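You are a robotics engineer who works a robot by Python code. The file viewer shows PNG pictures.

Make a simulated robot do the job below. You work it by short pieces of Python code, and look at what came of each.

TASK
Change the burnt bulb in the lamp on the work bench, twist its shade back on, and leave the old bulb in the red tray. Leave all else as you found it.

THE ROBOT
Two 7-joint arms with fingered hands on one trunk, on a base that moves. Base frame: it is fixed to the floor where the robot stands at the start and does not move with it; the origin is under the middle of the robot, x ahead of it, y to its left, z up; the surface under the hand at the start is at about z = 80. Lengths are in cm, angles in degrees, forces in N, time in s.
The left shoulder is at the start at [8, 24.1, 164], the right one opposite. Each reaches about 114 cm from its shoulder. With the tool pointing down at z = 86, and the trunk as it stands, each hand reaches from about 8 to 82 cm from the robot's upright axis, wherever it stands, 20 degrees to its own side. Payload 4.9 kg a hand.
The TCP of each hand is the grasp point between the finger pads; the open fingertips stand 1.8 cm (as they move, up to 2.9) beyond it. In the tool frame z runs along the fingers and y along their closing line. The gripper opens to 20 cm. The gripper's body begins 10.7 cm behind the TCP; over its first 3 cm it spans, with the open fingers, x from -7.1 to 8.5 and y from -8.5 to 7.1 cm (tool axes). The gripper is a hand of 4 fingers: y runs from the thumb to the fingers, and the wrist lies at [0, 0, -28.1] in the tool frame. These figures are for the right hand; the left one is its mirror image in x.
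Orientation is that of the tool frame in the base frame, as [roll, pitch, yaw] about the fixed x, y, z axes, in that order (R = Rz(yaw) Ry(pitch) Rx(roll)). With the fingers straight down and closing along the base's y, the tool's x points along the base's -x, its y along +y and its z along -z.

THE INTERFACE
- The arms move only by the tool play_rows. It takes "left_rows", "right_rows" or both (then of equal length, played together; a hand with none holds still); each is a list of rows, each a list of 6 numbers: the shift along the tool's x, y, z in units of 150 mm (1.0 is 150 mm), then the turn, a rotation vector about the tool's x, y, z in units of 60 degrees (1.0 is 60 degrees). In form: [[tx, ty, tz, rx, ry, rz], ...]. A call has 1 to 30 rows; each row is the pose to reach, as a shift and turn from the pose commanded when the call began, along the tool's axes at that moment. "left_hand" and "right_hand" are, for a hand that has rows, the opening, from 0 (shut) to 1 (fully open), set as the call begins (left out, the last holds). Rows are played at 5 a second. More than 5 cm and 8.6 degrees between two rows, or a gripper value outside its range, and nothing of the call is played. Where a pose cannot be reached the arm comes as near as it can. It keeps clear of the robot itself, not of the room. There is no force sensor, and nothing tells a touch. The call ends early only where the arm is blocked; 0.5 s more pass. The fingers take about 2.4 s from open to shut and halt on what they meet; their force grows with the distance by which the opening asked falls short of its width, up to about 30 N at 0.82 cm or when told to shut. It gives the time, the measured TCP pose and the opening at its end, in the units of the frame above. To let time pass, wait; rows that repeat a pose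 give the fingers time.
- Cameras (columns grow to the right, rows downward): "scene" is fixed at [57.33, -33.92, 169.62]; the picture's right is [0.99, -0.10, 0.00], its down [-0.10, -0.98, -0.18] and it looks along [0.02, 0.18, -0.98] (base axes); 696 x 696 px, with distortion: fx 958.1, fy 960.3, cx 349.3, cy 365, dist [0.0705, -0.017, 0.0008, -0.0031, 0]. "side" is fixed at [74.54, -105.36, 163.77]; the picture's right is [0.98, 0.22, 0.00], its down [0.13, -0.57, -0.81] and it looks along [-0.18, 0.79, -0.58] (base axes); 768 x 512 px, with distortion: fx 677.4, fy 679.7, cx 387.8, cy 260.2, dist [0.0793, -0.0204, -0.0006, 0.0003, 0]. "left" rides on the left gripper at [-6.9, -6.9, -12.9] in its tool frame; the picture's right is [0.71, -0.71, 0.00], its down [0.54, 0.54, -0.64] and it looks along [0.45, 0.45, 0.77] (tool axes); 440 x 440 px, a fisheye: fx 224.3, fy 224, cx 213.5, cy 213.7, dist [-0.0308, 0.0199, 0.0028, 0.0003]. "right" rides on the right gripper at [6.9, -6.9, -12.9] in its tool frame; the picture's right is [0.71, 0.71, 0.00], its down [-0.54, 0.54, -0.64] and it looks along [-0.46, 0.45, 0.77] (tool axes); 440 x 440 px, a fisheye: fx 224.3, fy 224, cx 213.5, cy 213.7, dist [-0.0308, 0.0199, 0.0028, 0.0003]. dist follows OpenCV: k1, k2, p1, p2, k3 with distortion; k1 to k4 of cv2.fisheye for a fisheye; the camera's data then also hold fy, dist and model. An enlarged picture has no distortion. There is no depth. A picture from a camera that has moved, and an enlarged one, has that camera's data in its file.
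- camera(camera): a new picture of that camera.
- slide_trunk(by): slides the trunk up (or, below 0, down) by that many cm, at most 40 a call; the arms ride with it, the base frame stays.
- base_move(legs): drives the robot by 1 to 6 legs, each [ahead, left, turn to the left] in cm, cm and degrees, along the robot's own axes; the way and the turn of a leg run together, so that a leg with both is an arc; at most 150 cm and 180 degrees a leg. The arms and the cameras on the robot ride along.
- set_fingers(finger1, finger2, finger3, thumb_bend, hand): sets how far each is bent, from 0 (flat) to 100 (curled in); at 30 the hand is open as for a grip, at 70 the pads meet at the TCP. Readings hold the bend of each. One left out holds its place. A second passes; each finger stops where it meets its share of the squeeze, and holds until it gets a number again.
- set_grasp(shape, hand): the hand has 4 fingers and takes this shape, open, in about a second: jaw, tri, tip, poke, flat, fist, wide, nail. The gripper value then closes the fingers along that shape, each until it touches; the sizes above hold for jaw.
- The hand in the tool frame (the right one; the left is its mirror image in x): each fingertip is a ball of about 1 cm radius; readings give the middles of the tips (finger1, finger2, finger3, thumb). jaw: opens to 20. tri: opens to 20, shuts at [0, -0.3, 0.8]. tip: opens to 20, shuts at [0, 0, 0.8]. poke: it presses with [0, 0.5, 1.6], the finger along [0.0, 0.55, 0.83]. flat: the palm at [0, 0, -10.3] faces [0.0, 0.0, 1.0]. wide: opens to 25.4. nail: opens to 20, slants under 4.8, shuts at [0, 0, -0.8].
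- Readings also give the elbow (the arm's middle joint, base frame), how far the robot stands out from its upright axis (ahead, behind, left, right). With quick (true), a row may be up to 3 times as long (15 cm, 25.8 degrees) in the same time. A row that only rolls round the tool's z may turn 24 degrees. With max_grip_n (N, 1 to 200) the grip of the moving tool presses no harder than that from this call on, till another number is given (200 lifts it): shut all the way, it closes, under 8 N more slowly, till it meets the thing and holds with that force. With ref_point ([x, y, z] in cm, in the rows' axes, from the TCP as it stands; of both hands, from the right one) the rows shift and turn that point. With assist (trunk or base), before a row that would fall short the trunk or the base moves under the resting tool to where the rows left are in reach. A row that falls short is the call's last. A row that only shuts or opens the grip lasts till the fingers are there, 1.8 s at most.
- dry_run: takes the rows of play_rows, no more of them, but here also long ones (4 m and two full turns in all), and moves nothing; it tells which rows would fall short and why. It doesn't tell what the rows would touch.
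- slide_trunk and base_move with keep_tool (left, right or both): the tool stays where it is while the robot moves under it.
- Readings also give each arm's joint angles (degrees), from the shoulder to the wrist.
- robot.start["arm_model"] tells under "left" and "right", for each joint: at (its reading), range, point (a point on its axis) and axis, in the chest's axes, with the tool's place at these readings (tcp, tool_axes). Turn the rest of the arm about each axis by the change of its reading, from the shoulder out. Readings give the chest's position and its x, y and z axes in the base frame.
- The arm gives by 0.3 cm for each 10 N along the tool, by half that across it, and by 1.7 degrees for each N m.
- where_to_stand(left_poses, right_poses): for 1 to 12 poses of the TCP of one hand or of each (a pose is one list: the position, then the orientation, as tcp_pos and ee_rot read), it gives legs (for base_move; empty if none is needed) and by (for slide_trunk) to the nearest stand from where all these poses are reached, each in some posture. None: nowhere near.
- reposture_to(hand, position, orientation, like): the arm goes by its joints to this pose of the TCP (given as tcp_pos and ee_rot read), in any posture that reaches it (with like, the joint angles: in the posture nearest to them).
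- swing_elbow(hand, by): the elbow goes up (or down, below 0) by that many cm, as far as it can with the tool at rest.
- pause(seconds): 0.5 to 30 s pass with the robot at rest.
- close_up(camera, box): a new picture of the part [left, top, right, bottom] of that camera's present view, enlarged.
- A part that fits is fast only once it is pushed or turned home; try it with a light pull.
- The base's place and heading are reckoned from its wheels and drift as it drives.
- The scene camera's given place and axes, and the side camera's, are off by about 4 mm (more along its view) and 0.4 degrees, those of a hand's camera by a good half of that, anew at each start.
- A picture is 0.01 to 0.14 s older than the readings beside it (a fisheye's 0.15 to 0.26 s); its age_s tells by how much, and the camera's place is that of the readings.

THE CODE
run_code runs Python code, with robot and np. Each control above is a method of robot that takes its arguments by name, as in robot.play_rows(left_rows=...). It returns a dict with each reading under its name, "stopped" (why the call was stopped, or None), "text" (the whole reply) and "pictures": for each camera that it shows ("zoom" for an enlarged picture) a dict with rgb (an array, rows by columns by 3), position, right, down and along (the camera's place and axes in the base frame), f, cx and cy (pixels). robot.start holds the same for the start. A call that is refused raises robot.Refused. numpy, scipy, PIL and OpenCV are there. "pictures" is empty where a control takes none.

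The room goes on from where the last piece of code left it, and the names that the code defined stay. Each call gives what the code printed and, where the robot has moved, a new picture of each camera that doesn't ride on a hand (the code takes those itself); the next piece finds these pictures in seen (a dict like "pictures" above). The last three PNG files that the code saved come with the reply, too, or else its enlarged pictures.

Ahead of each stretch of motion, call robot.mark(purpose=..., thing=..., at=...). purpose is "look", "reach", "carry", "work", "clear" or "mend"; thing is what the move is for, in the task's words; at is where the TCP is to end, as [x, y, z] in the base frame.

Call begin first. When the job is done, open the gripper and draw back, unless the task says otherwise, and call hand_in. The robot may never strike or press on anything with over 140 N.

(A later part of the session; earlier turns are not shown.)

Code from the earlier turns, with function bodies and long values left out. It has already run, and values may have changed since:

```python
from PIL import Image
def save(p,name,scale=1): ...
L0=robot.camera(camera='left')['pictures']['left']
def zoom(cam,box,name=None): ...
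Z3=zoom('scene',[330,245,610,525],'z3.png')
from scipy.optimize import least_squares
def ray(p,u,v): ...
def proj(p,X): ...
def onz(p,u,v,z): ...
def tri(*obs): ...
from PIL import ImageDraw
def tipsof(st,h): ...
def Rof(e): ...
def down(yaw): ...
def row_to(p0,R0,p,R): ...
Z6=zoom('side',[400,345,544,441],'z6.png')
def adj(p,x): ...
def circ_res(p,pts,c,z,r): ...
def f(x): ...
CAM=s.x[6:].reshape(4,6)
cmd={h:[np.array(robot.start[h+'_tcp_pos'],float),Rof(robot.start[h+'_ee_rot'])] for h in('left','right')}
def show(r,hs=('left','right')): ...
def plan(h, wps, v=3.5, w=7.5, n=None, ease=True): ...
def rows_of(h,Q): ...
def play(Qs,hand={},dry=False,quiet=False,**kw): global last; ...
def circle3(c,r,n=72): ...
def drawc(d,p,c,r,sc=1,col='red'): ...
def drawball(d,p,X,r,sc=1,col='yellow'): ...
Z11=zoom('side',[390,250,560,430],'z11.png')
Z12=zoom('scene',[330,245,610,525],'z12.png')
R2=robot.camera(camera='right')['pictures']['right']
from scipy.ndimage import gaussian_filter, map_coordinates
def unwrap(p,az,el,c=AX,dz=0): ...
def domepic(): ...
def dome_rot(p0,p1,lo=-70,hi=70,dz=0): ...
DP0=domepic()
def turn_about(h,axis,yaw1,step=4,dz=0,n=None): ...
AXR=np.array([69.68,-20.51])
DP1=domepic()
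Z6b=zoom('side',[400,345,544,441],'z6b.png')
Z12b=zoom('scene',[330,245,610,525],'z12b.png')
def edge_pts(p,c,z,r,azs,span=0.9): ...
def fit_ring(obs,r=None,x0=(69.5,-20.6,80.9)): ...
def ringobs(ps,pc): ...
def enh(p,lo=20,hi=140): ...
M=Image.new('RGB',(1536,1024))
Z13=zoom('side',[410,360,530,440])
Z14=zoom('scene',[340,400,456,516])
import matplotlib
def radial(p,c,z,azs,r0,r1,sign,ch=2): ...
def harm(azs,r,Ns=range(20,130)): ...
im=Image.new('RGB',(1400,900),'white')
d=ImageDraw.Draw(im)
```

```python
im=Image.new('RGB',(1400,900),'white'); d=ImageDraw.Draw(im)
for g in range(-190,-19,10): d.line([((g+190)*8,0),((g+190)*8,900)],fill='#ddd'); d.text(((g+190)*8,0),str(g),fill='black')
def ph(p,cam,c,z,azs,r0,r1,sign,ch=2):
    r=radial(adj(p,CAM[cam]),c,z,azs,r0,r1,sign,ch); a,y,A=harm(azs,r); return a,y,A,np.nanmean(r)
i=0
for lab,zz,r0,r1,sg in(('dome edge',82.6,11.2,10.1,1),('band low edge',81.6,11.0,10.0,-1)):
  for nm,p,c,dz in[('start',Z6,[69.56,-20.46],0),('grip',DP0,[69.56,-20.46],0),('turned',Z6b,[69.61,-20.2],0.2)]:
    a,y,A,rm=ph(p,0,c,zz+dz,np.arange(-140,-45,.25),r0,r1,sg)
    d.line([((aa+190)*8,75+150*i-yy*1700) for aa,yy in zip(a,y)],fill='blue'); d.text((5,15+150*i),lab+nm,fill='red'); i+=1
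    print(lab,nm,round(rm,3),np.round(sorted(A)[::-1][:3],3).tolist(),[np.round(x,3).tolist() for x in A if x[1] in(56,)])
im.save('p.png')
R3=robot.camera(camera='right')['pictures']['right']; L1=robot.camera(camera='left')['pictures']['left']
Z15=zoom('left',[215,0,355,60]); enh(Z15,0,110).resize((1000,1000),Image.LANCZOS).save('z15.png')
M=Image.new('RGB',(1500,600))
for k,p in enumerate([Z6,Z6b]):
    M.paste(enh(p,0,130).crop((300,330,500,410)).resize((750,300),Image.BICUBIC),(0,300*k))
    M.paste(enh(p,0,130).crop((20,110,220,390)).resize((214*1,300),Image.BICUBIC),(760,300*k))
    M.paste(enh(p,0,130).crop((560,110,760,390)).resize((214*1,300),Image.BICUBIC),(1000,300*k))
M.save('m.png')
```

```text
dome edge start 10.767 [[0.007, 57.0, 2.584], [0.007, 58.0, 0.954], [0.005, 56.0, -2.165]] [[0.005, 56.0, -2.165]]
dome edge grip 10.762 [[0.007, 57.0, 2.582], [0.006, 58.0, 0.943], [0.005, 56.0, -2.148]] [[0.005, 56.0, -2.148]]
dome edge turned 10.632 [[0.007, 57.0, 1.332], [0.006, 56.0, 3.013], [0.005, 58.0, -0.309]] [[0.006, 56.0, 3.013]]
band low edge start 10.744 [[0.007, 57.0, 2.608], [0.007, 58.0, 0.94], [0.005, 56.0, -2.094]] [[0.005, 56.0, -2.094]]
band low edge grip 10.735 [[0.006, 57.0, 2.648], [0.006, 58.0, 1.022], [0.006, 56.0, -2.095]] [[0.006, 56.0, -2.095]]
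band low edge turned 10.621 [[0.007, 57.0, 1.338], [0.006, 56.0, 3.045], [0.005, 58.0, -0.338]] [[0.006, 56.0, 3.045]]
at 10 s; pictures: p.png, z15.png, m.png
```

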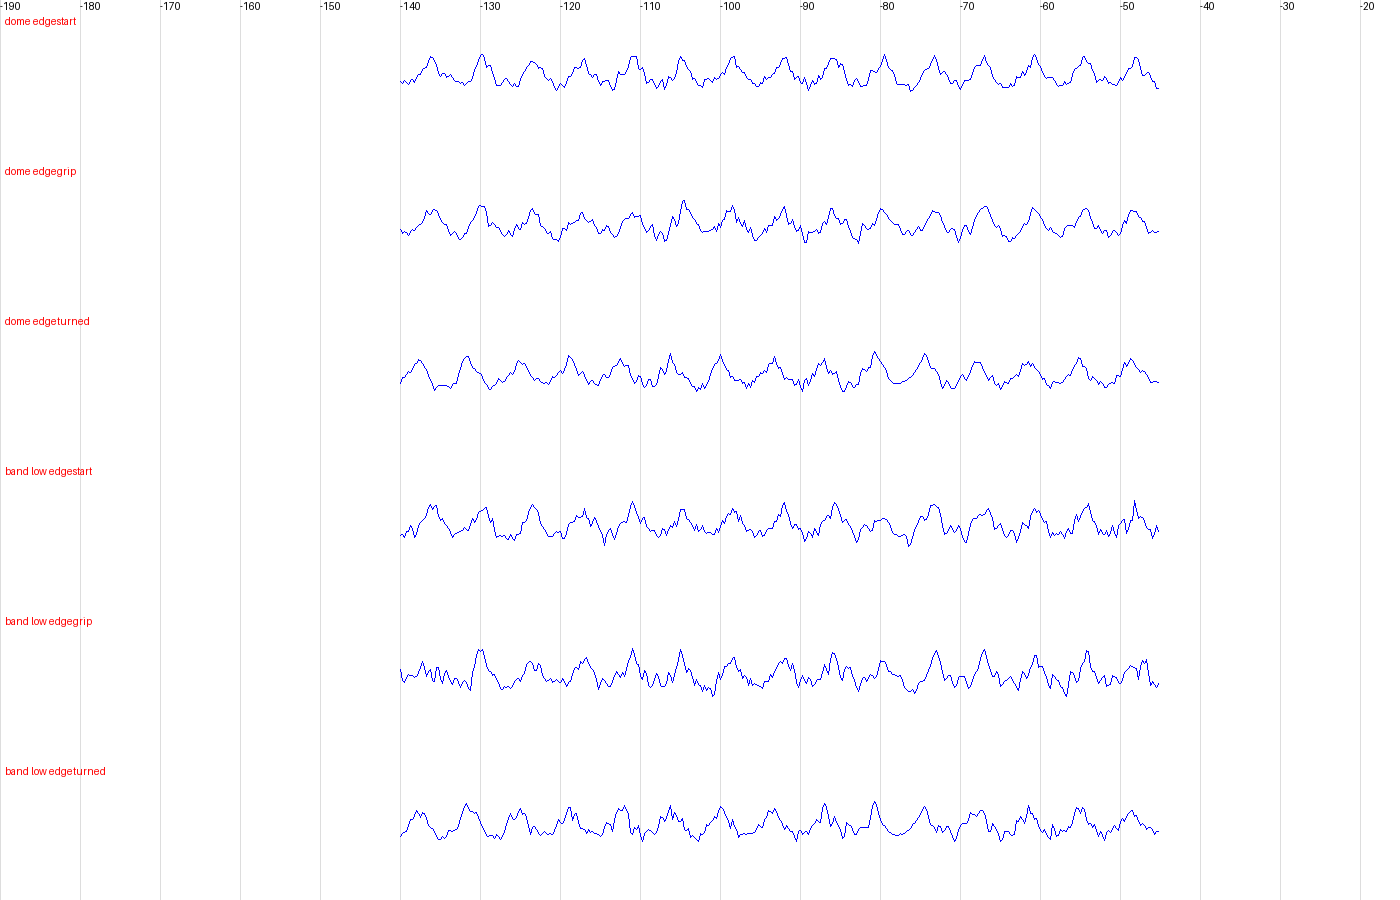

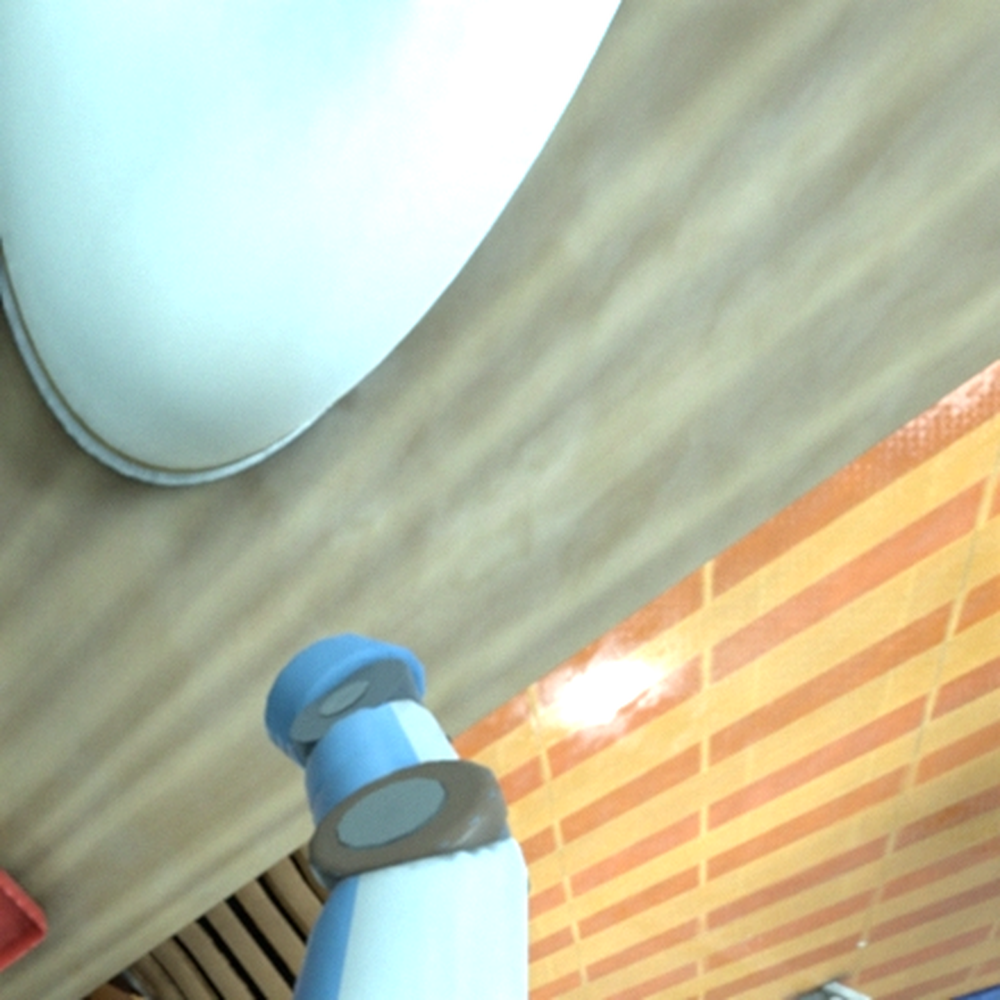

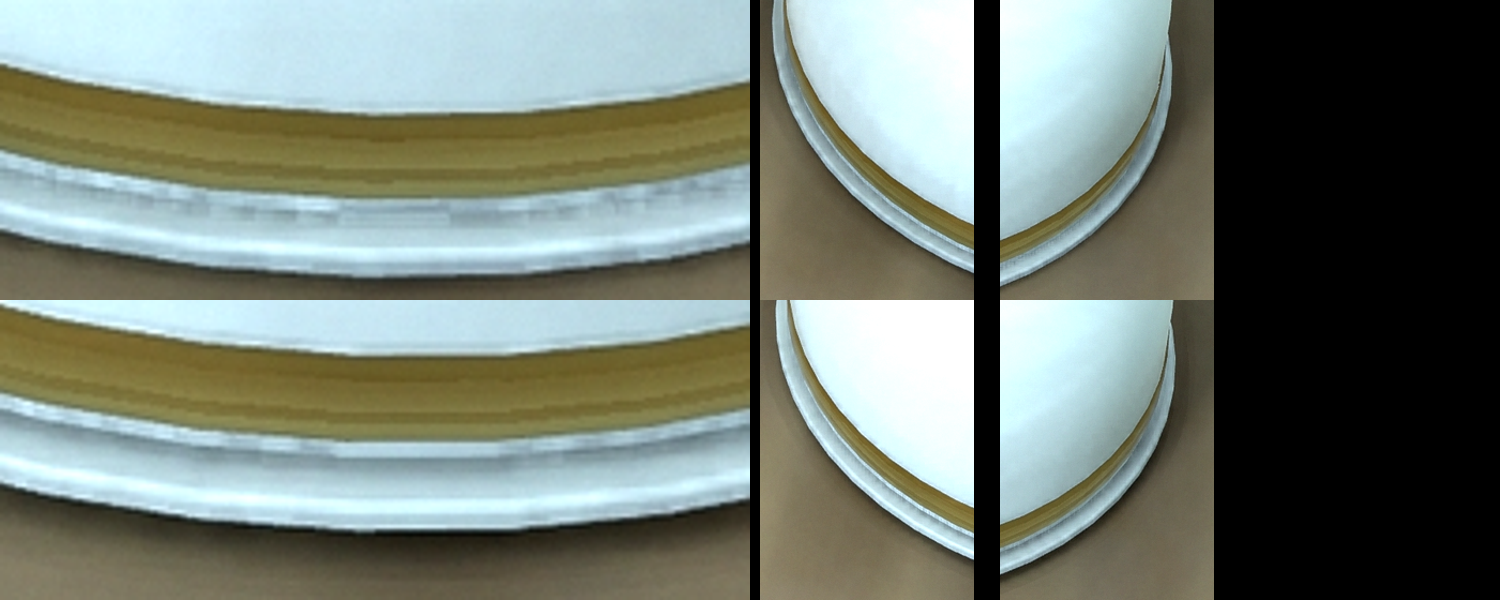

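```python
Z11b=zoom('side',[390,250,560,430])
def ov(p,q,g=1.5,box=None,sc=1):
    a=p['rgb'].mean(2); b=q['rgb'].mean(2); b=b*np.median(a)/np.median(b)
    im=Image.fromarray(np.clip(np.stack([a,b,b],-1)*g,0,255).astype('uint8'))
    if box: im=im.crop(box)
    return im.resize((int(im.width*sc),int(im.height*sc)),Image.BICUBIC)
ov(Z11,Z11b,1.4,(170,100,580,500),2.8).save('a.png')
ov(L0,L1,2,(210,0,360,50),8).save('b.png')
ov(R2,R3,1.4,(110,35,325,235),5).save('c.png')
```

```text
at 10 s; pictures: a.png, b.png, c.png
```

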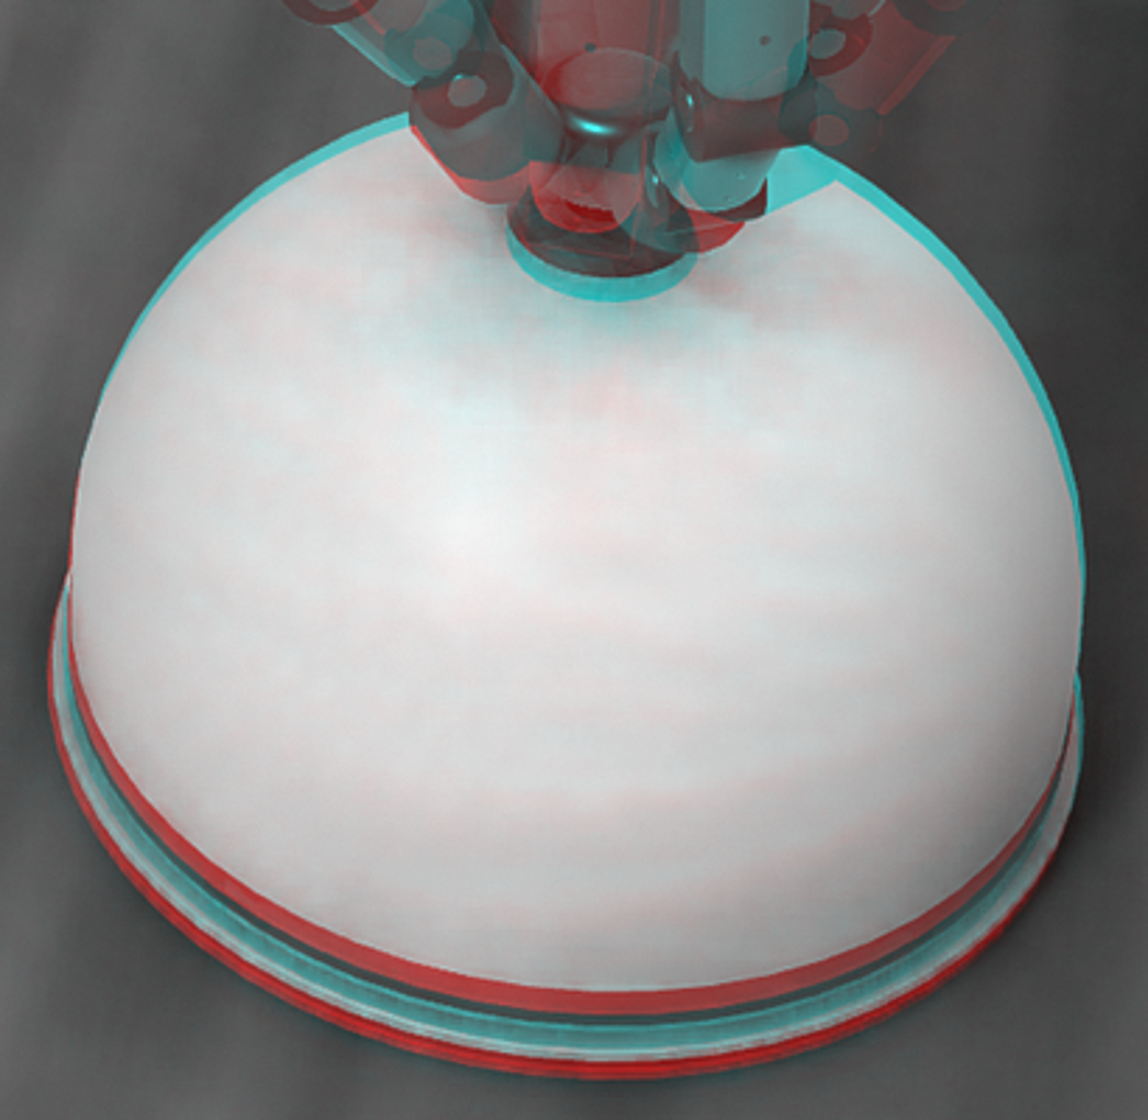

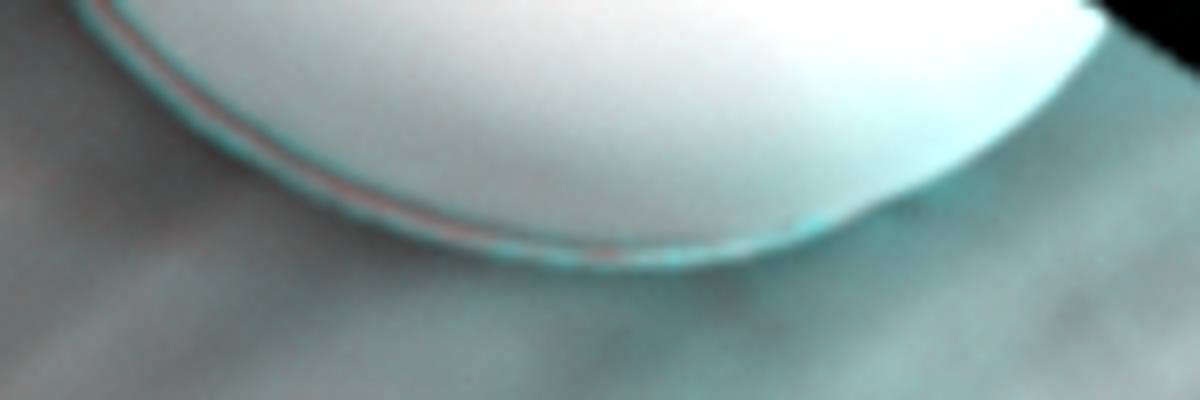

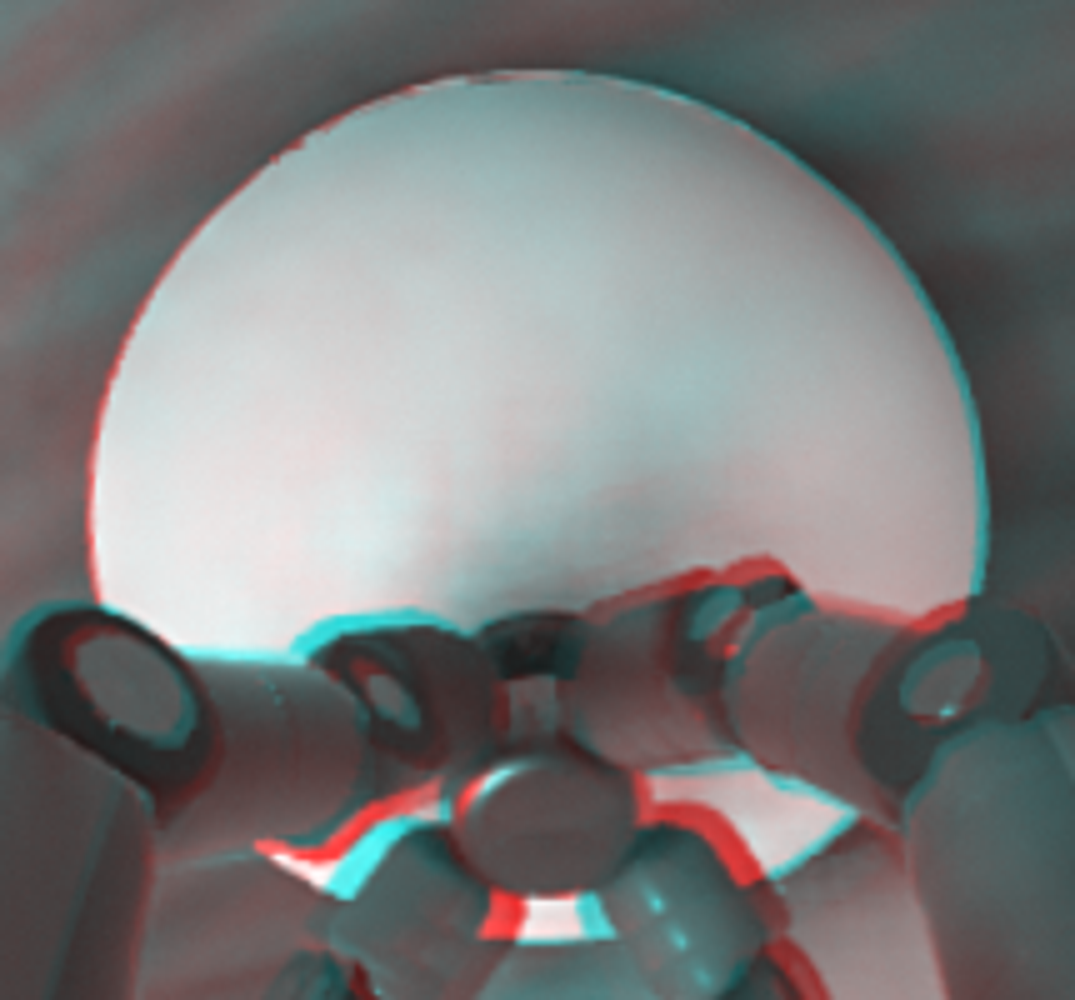

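```python
def lampstate(dz=0.2,quiet=False):
    ps=zoom('side',[400,345,544,441]); pc=zoom('scene',[330,245,610,525])
    return lampfit(ps,pc,dz)+(ps,pc)
def lampfit(ps,pc,dz):
    x,_=fit_ring(ringobs(ps,pc),10.94)
    out=[]
    for z,r0,r1 in((x[2],11.3,10.7),(82.6+dz,11.2,10.1)):
        a,y,A,rm=ph(ps,0,x[:2],z,np.arange(-135,-40,.25),r0,r1,1)
        out+= [round([q[2] for q in A if q[1]==56][0],2),round(rm,3)]
    print('ring centre',x[:3],'tilt',x[3:5],'ring phase,r',out[:2],'dome phase,r',out[2:]); return x,out
lampfit(DP0,Z12,0); lampfit(Z6b,Z12b,.2)
play({'right':turn_about('right',AXR,117,step=1.5)})
s1=lampstate()
```

```text
ring centre [ 69.554 -20.458  81.021] tilt [-0.009 -0.013] ring phase,r [np.float64(-2.31), np.float64(11.026)] dome phase,r [np.float64(-2.23), np.float64(10.762)]
ring centre [ 69.612 -20.217  81.145] tilt [-0.016  0.   ] ring phase,r [np.float64(-2.84), np.float64(10.933)] dome phase,r [np.float64(2.98), np.float64(10.61)]
t 11.1 stopped None
  right tcp_pos [69.46, -20.64, 96.15]
  right ee_rot [-179.9, 0.0, 116.8]
  right width 2.43
  right bend [65.0, 65.0, 67.0, 65.0]
  right fingertips [[2.17, -0.2, 0.75], [0.27, 2.28, 0.84], [-2.01, 0.23, 0.73], [-0.01, -1.94, 0.68]]
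  right joint angles [-16.9, 21.4, 19.3, 76.4, -7.0, -96.5, -28.8]
  right elbow [27.85, -19.6, 123.77]
["right joints allow a turn about the tool's z of: [240.0, -150.0]"] [0.7, -0.04, 164.09]
ring centre [ 69.432 -20.272  81.038] tilt [-0.008 -0.014] ring phase,r [np.float64(2.5), np.float64(11.045)] dome phase,r [np.float64(0.43), np.float64(10.846)]
at 11 s; pictures: scene, side, 054_zoom.png, 055_zoom.png
```

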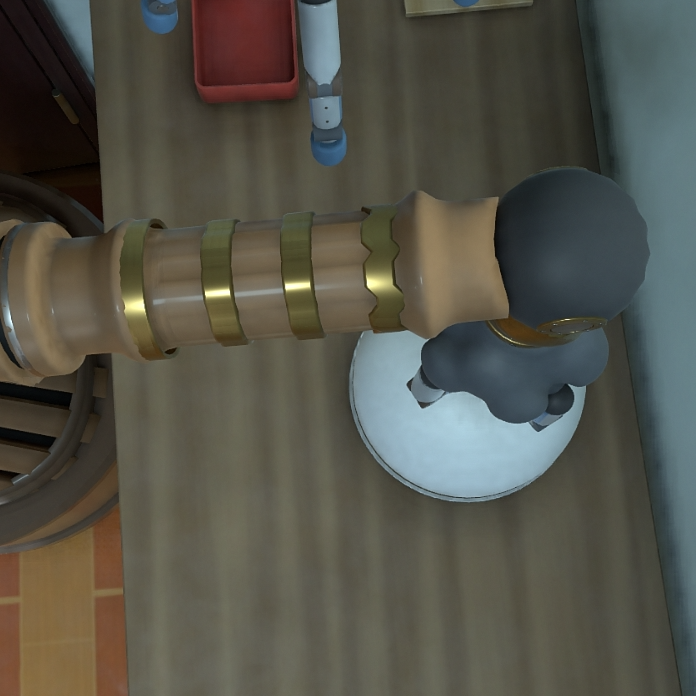

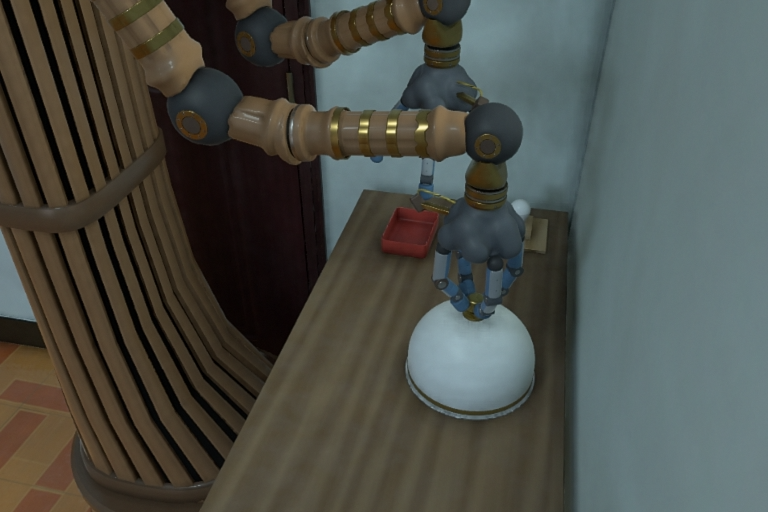

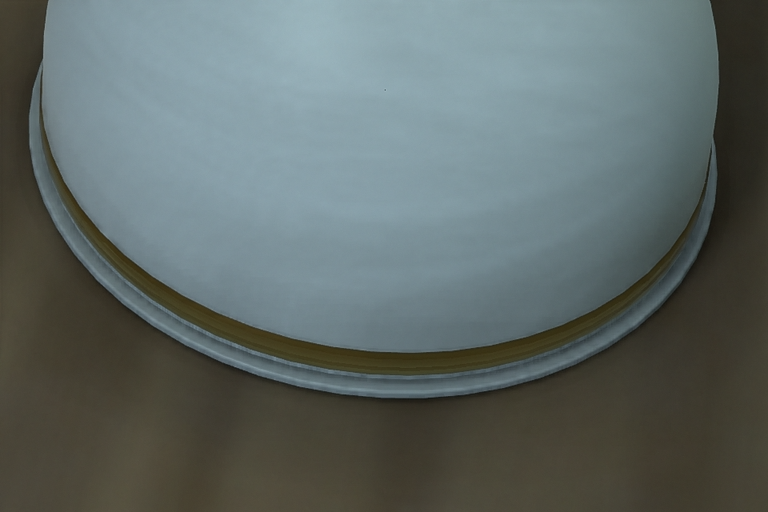

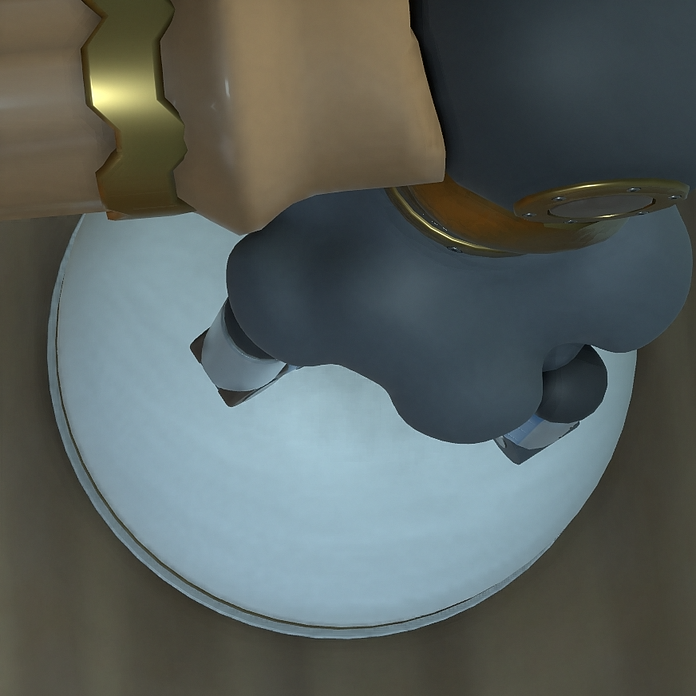

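```python
AXR=np.array([69.68,-20.51])
play({'right':turn_about('right',AXR,126.6,step=3.2)})
s2=lampstate()
```

```text
t 12.2 stopped None
  right tcp_pos [69.48, -20.49, 96.23]
  right ee_rot [179.8, 0.1, 126.6]
  right width 2.44
  right bend [66.0, 65.0, 66.0, 65.0]
  right fingertips [[2.08, 0.08, 0.7], [-0.21, 2.38, 0.8], [-2.09, -0.12, 0.69], [-0.01, -1.94, 0.68]]
  right joint angles [-15.7, 21.1, 17.4, 76.5, -6.2, -96.3, -37.8]
  right elbow [27.39, -19.81, 123.75]
["right joints allow a turn about the tool's z of: [250.0, -140.0]"] [0.64, -0.11, 164.03]
ring centre [ 69.432 -20.277  81.047] tilt [-0.007 -0.015] ring phase,r [np.float64(2.63), np.float64(11.052)] dome phase,r [np.float64(-2.41), np.float64(10.856)]
at 12 s; pictures: scene, side, 058_zoom.png, 059_zoom.png
```

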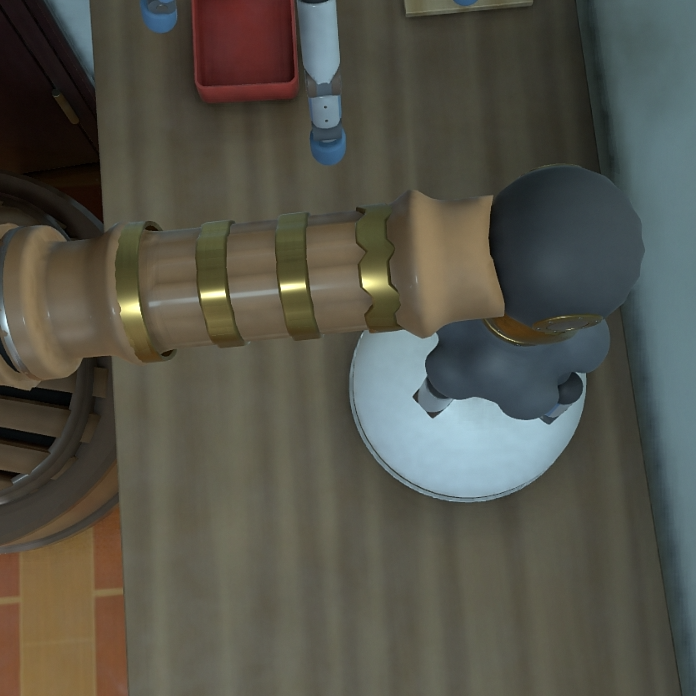

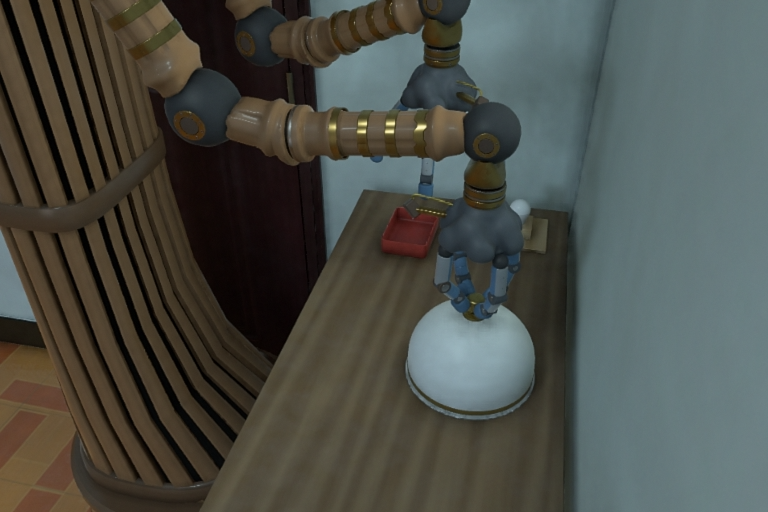

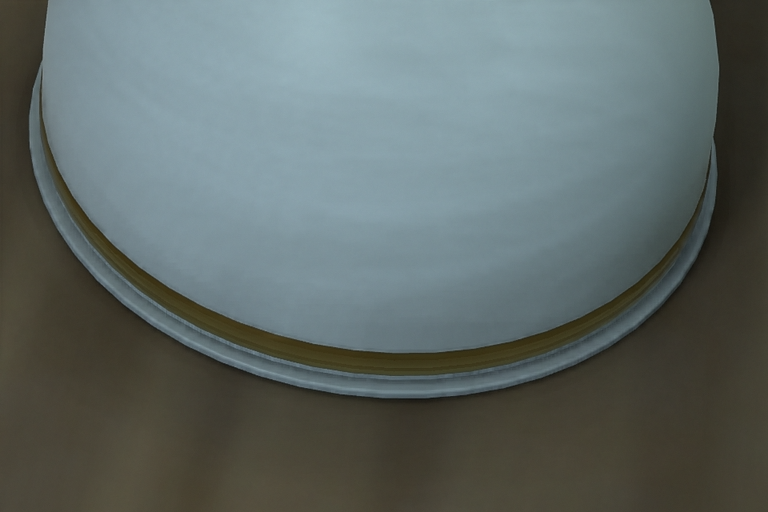

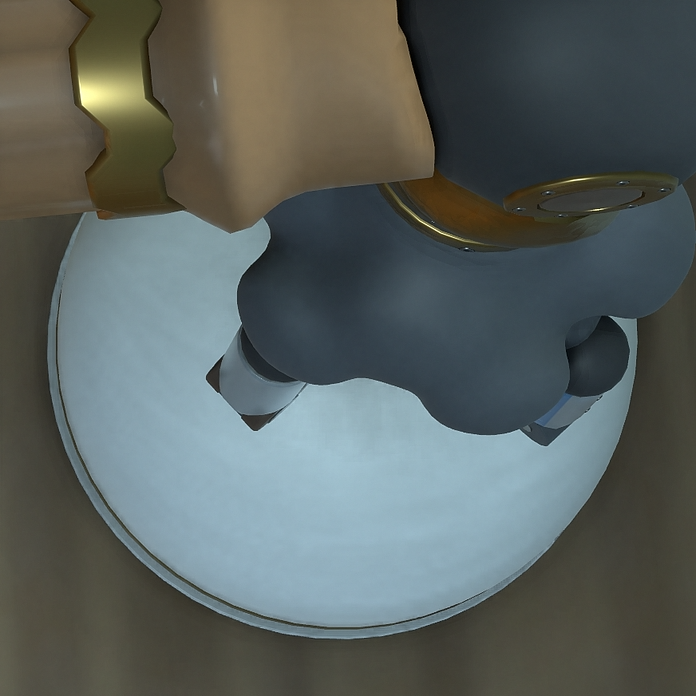

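```python
K2=zoom('right',[180,145,254,219])
p=cmd['right'][0]
robot.mark(purpose='carry',thing='shade',at=[p[0],p[1],96.8])
play({'right':np.array([[p[0],p[1],96+dz,126.6] for dz in(0.2,0.5,0.8)])})
s3=lampstate(dz=1.0)
```

```text
t 13.2 stopped None
  right tcp_pos [69.46, -20.64, 96.63]
  right ee_rot [179.8, 0.1, 126.6]
  right width 2.45
  right bend [66.0, 65.0, 66.0, 65.0]
  right fingertips [[2.04, -0.06, 0.65], [-0.08, 2.26, 0.88], [-2.17, -0.06, 0.67], [-0.01, -1.94, 0.68]]
  right joint angles [-15.7, 21.1, 17.4, 77.3, -6.2, -97.0, -38.0]
  right elbow [27.13, -19.86, 124.0]
["right joints allow a turn about the tool's z of: [250.0, -140.0]"] [0.74, 0.02, 164.06]
ring centre [ 69.509 -20.254  81.645] tilt [ 0.002 -0.014] ring phase,r [np.float64(-3.07), np.float64(11.049)] dome phase,r [np.float64(-1.0), np.float64(11.015)]
at 14 s; pictures: scene, side, 061_zoom.png, 063_zoom.png, 064_zoom.png
```

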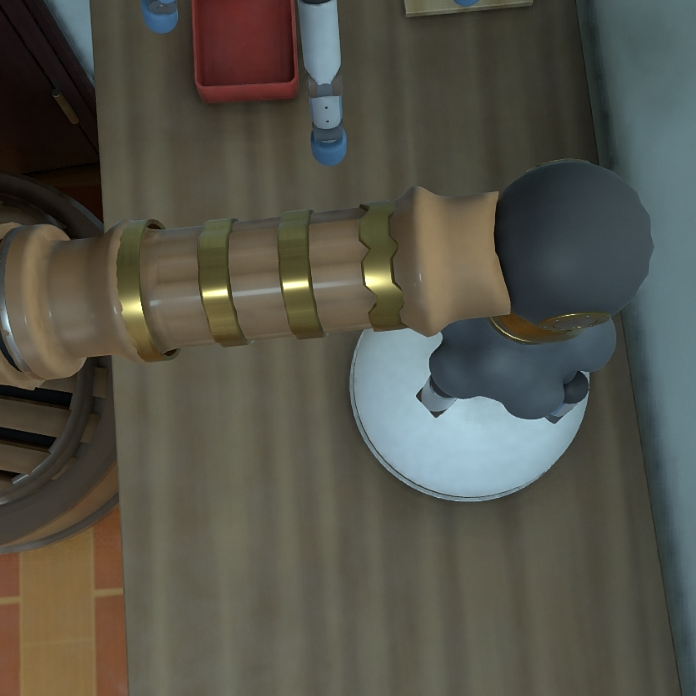

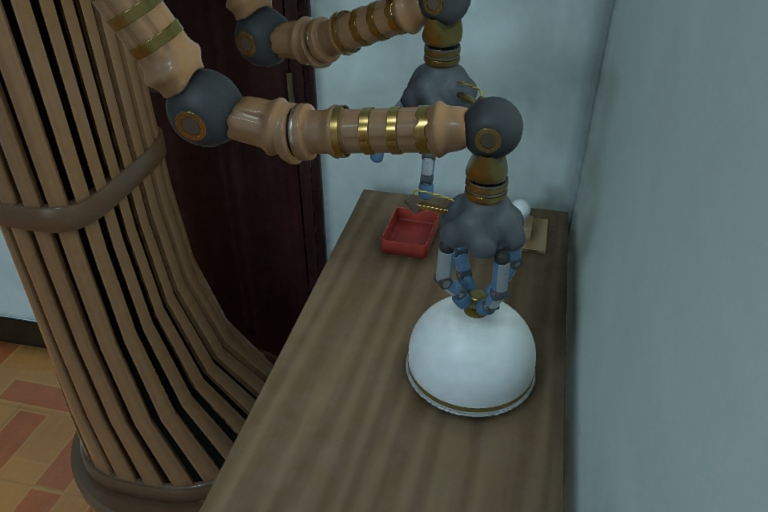

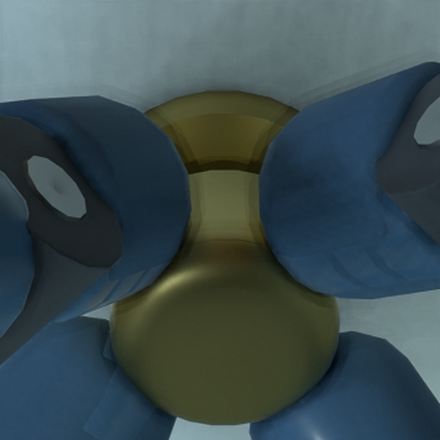

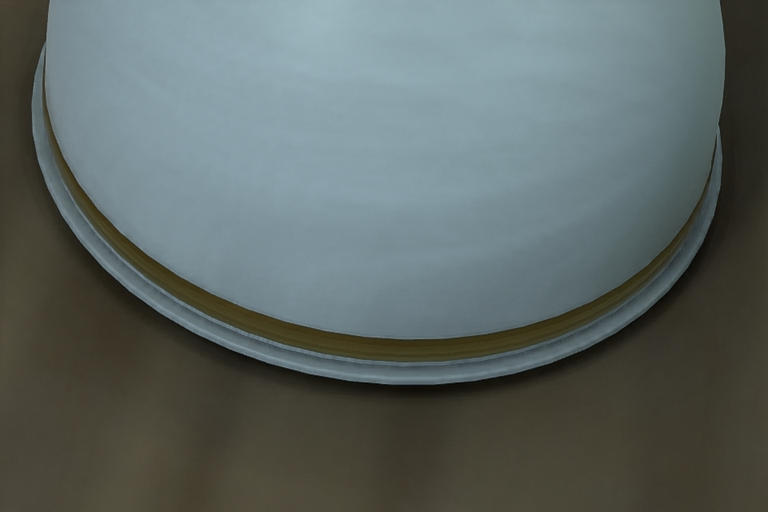

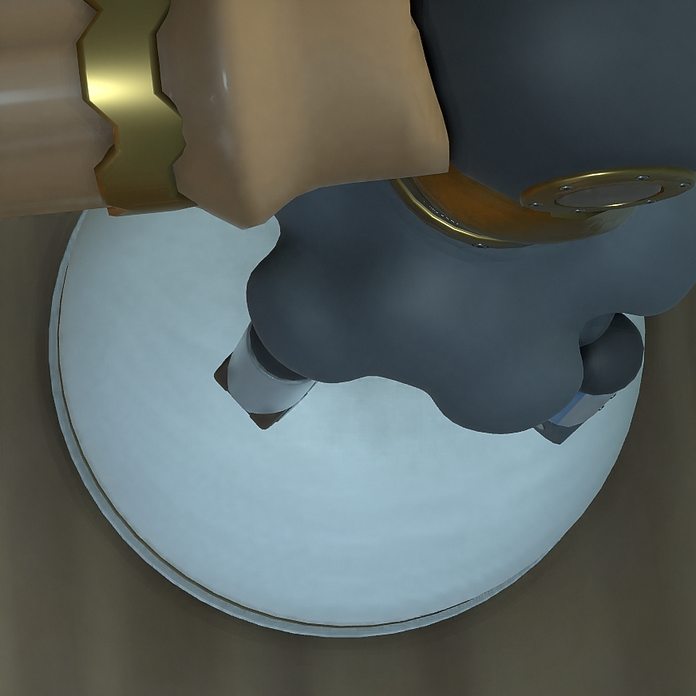

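```python
p=cmd['right'][0].copy()
robot.mark(purpose='work',thing='shade',at=[p[0],p[1],96.0])
Qa=np.array([[p[0],p[1],96+dz,126.6] for dz in(0.45,0.15,0.0)])
Qb=turn_about('right',AXR,142.6,step=3.2); Qb[:,2]=96.0
play({'right':np.vstack([Qa,Qb])})
s4=lampstate()
```

```text
t 15.7 stopped None
  right tcp_pos [69.67, -20.67, 96.24]
  right ee_rot [179.9, 0.2, 142.4]
  right width 2.44
  right bend [66.0, 65.0, 66.0, 65.0]
  right fingertips [[2.04, -0.06, 0.65], [0.04, 2.34, 0.75], [-2.14, -0.01, 0.74], [-0.01, -1.94, 0.68]]
  right joint angles [-13.5, 21.1, 14.4, 76.4, -5.3, -96.4, -53.0]
  right elbow [27.54, -20.75, 123.88]
["right joints allow a turn about the tool's z of: [260.0, -130.0]"] [0.73, 0.01, 164.07]
ring centre [ 69.632 -20.433  81.048] tilt [-0.006 -0.011] ring phase,r [np.float64(0.92), np.float64(11.02)] dome phase,r [np.float64(-2.92), np.float64(10.799)]
at 16 s; pictures: scene, side, 067_zoom.png, 068_zoom.png
```

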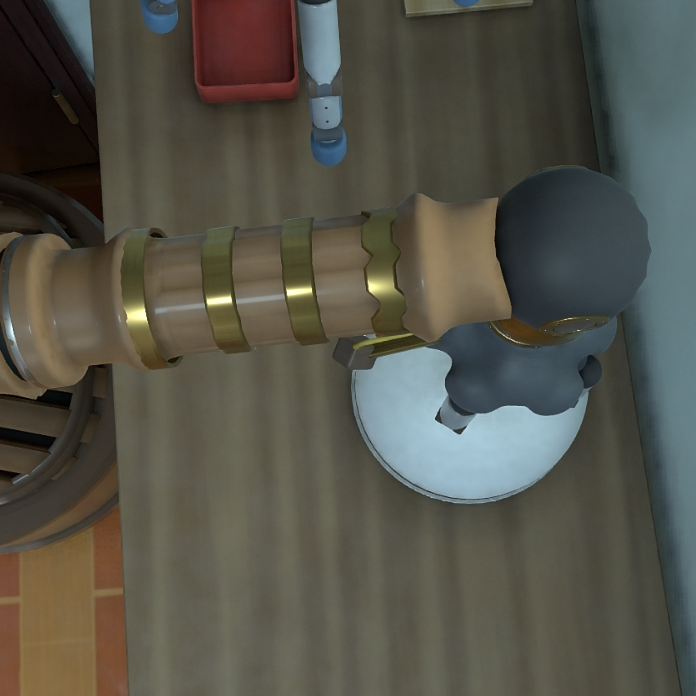

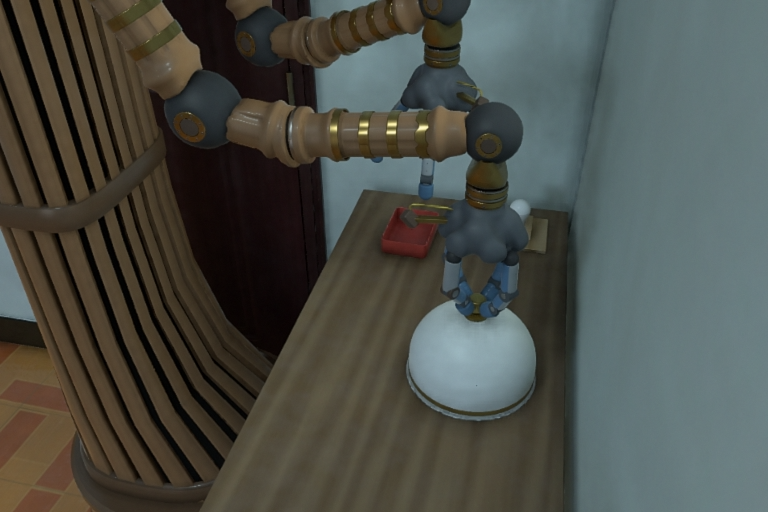

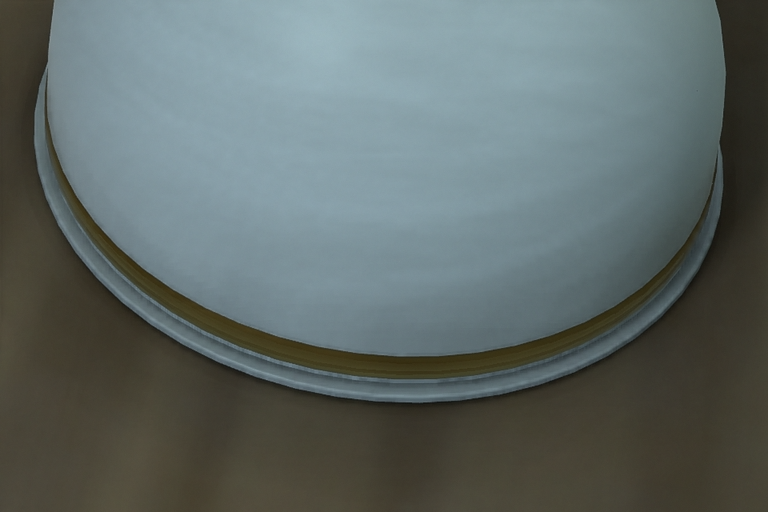

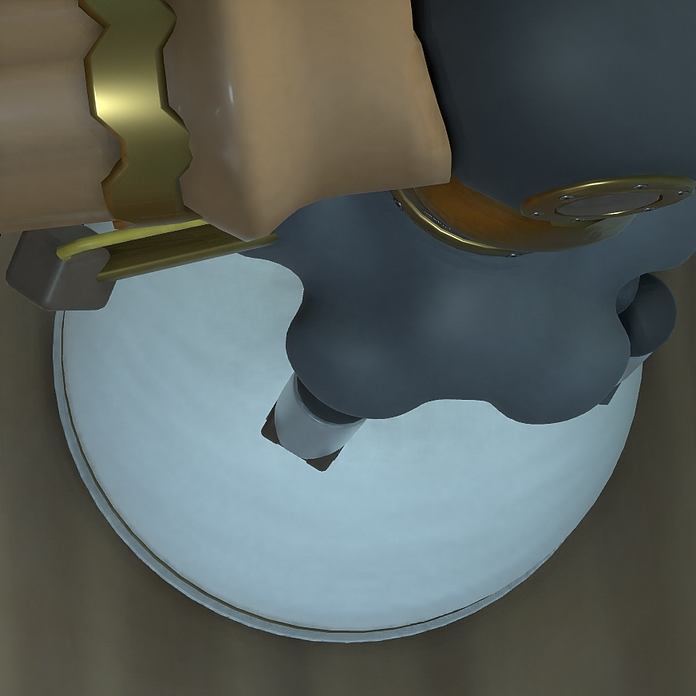

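```python
def edges(ps,pc):
    x,_=fit_ring(ringobs(ps,pc),10.94)
    # ring outer edge, band top edge as seen; fit dome-edge circle (centre,z) with both cameras
    obs=[]
    for p,cam,azs in((ps,0,np.arange(-150,-30,2.)),(pc,1,np.arange(-175,-90,2.))):
        pa=adj(p,CAM[cam]); z=x[2]+1.6
        if cam==0: r=radial(pa,x[:2],z,azs,11.2,10.1,1)
        else: r=radial(pa,x[:2],z,azs,10.85,10.3,1)
        X=np.stack([x[0]+r*np.cos(np.radians(azs)),x[1]+r*np.sin(np.radians(azs)),np.full_like(r,z)],1)
        X=X[np.isfinite(r)]; obs.append((pa,proj(pa,X)))
    def f(y):
        n=np.array([x[3],x[4],1.]); n/=np.linalg.norm(n); res=[]
        for p,pts in obs:
            for u,v in pts:
                o,d=ray(p,u,v); X=o+d*((y[:3]-o)@n)/(d@n); res.append(np.linalg.norm(X-y[:3])-10.58)
        return res
    s=least_squares(f,x[:3]+[0,0,1.6],loss='soft_l1',f_scale=.02)
    return (s.x-x[:3]).round(3), np.std(s.fun).round(3)
states=[('start',Z6,Z3),('grip',DP0,Z12),('t24',Z6b,Z12b),('t27',)+s1[2:],('t37',)+s2[2:],('lift',)+s3[2:],('t53',)+s4[2:]]
M=Image.new('RGB',(1500,7*140))
for k,(nm,ps,pc) in enumerate(states):
    print(nm,edges(ps,pc))
    x,_=fit_ring(ringobs(ps,pc),10.94)
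    A,Rr=np.meshgrid(np.radians(np.linspace(-165,-15,1500)),np.linspace(8.6,11.3,140))
    q=proj(adj(ps,CAM[0]),np.stack([x[0]+Rr*np.cos(A),x[1]+Rr*np.sin(A),x[2]-x[3]*Rr*np.cos(A)-x[4]*Rr*np.sin(A)],-1).reshape(-1,3))
    U=np.stack([map_coordinates(ps['rgb'][...,c].astype(float),[q[:,1],q[:,0]],order=1).reshape(A.shape) for c in range(3)],-1)
    M.paste(Image.fromarray(np.clip(U*2,0,255).astype('uint8')),(0,140*k))
M.save('m.png')
```

```text
start (array([0.02 , 0.014, 1.444]), np.float64(0.012))
grip (array([0.027, 0.015, 1.452]), np.float64(0.011))
t24 (array([0.01 , 0.031, 1.577]), np.float64(0.011))
t27 (array([0.026, 0.015, 1.541]), np.float64(0.011))
t37 (array([0.028, 0.013, 1.531]), np.float64(0.012))
lift (array([0.033, 0.008, 1.536]), np.float64(0.009))
t53 (array([0.027, 0.017, 1.561]), np.float64(0.011))
at 16 s; pictures: m.png
```

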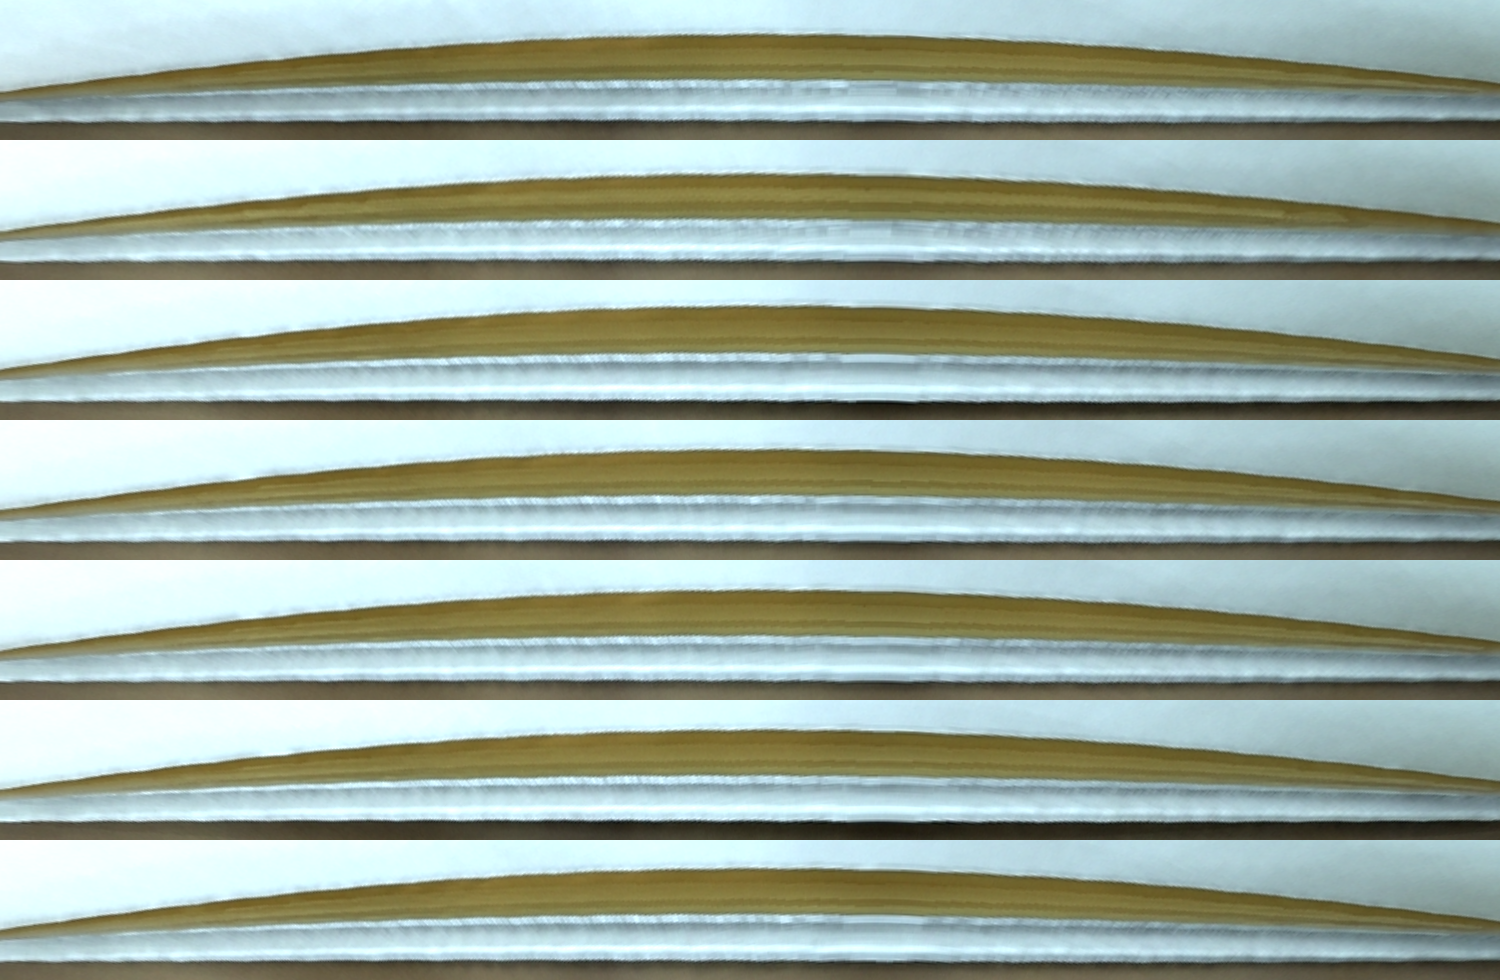

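```python
Qb=turn_about('right',AXR,146.6,step=2); Qb[:,2]=95.8
p=cmd['right'][0].copy()
play({'right':np.vstack([[p[0],p[1],95.8,142.6],Qb])})
s5=lampstate(); print(edges(*s5[2:]))
K3=zoom('right',[180,145,254,219])
```

```text
t 16.6 stopped None
  right tcp_pos [69.63, -20.69, 96.22]
  right ee_rot [179.8, 0.3, 146.5]
  right width 2.44
  right bend [66.0, 65.0, 66.0, 65.0]
  right fingertips [[2.04, -0.06, 0.65], [-0.14, 2.21, 0.76], [-2.14, -0.01, 0.74], [-0.01, -1.94, 0.68]]
  right joint angles [-13.0, 20.9, 13.6, 76.7, -4.9, -96.3, -56.9]
  right elbow [27.35, -20.72, 123.55]
["right joints allow a turn about the tool's z of: [270.0, -120.0]"] [0.74, 0.02, 164.07]
ring centre [ 69.615 -20.416  81.032] tilt [-0.008 -0.014] ring phase,r [np.float64(0.92), np.float64(11.039)] dome phase,r [np.float64(1.17), np.float64(10.822)]
(array([0.025, 0.016, 1.575]), np.float64(0.011))
at 17 s; pictures: scene, side, 071_zoom.png, 072_zoom.png, 073_zoom.png
```

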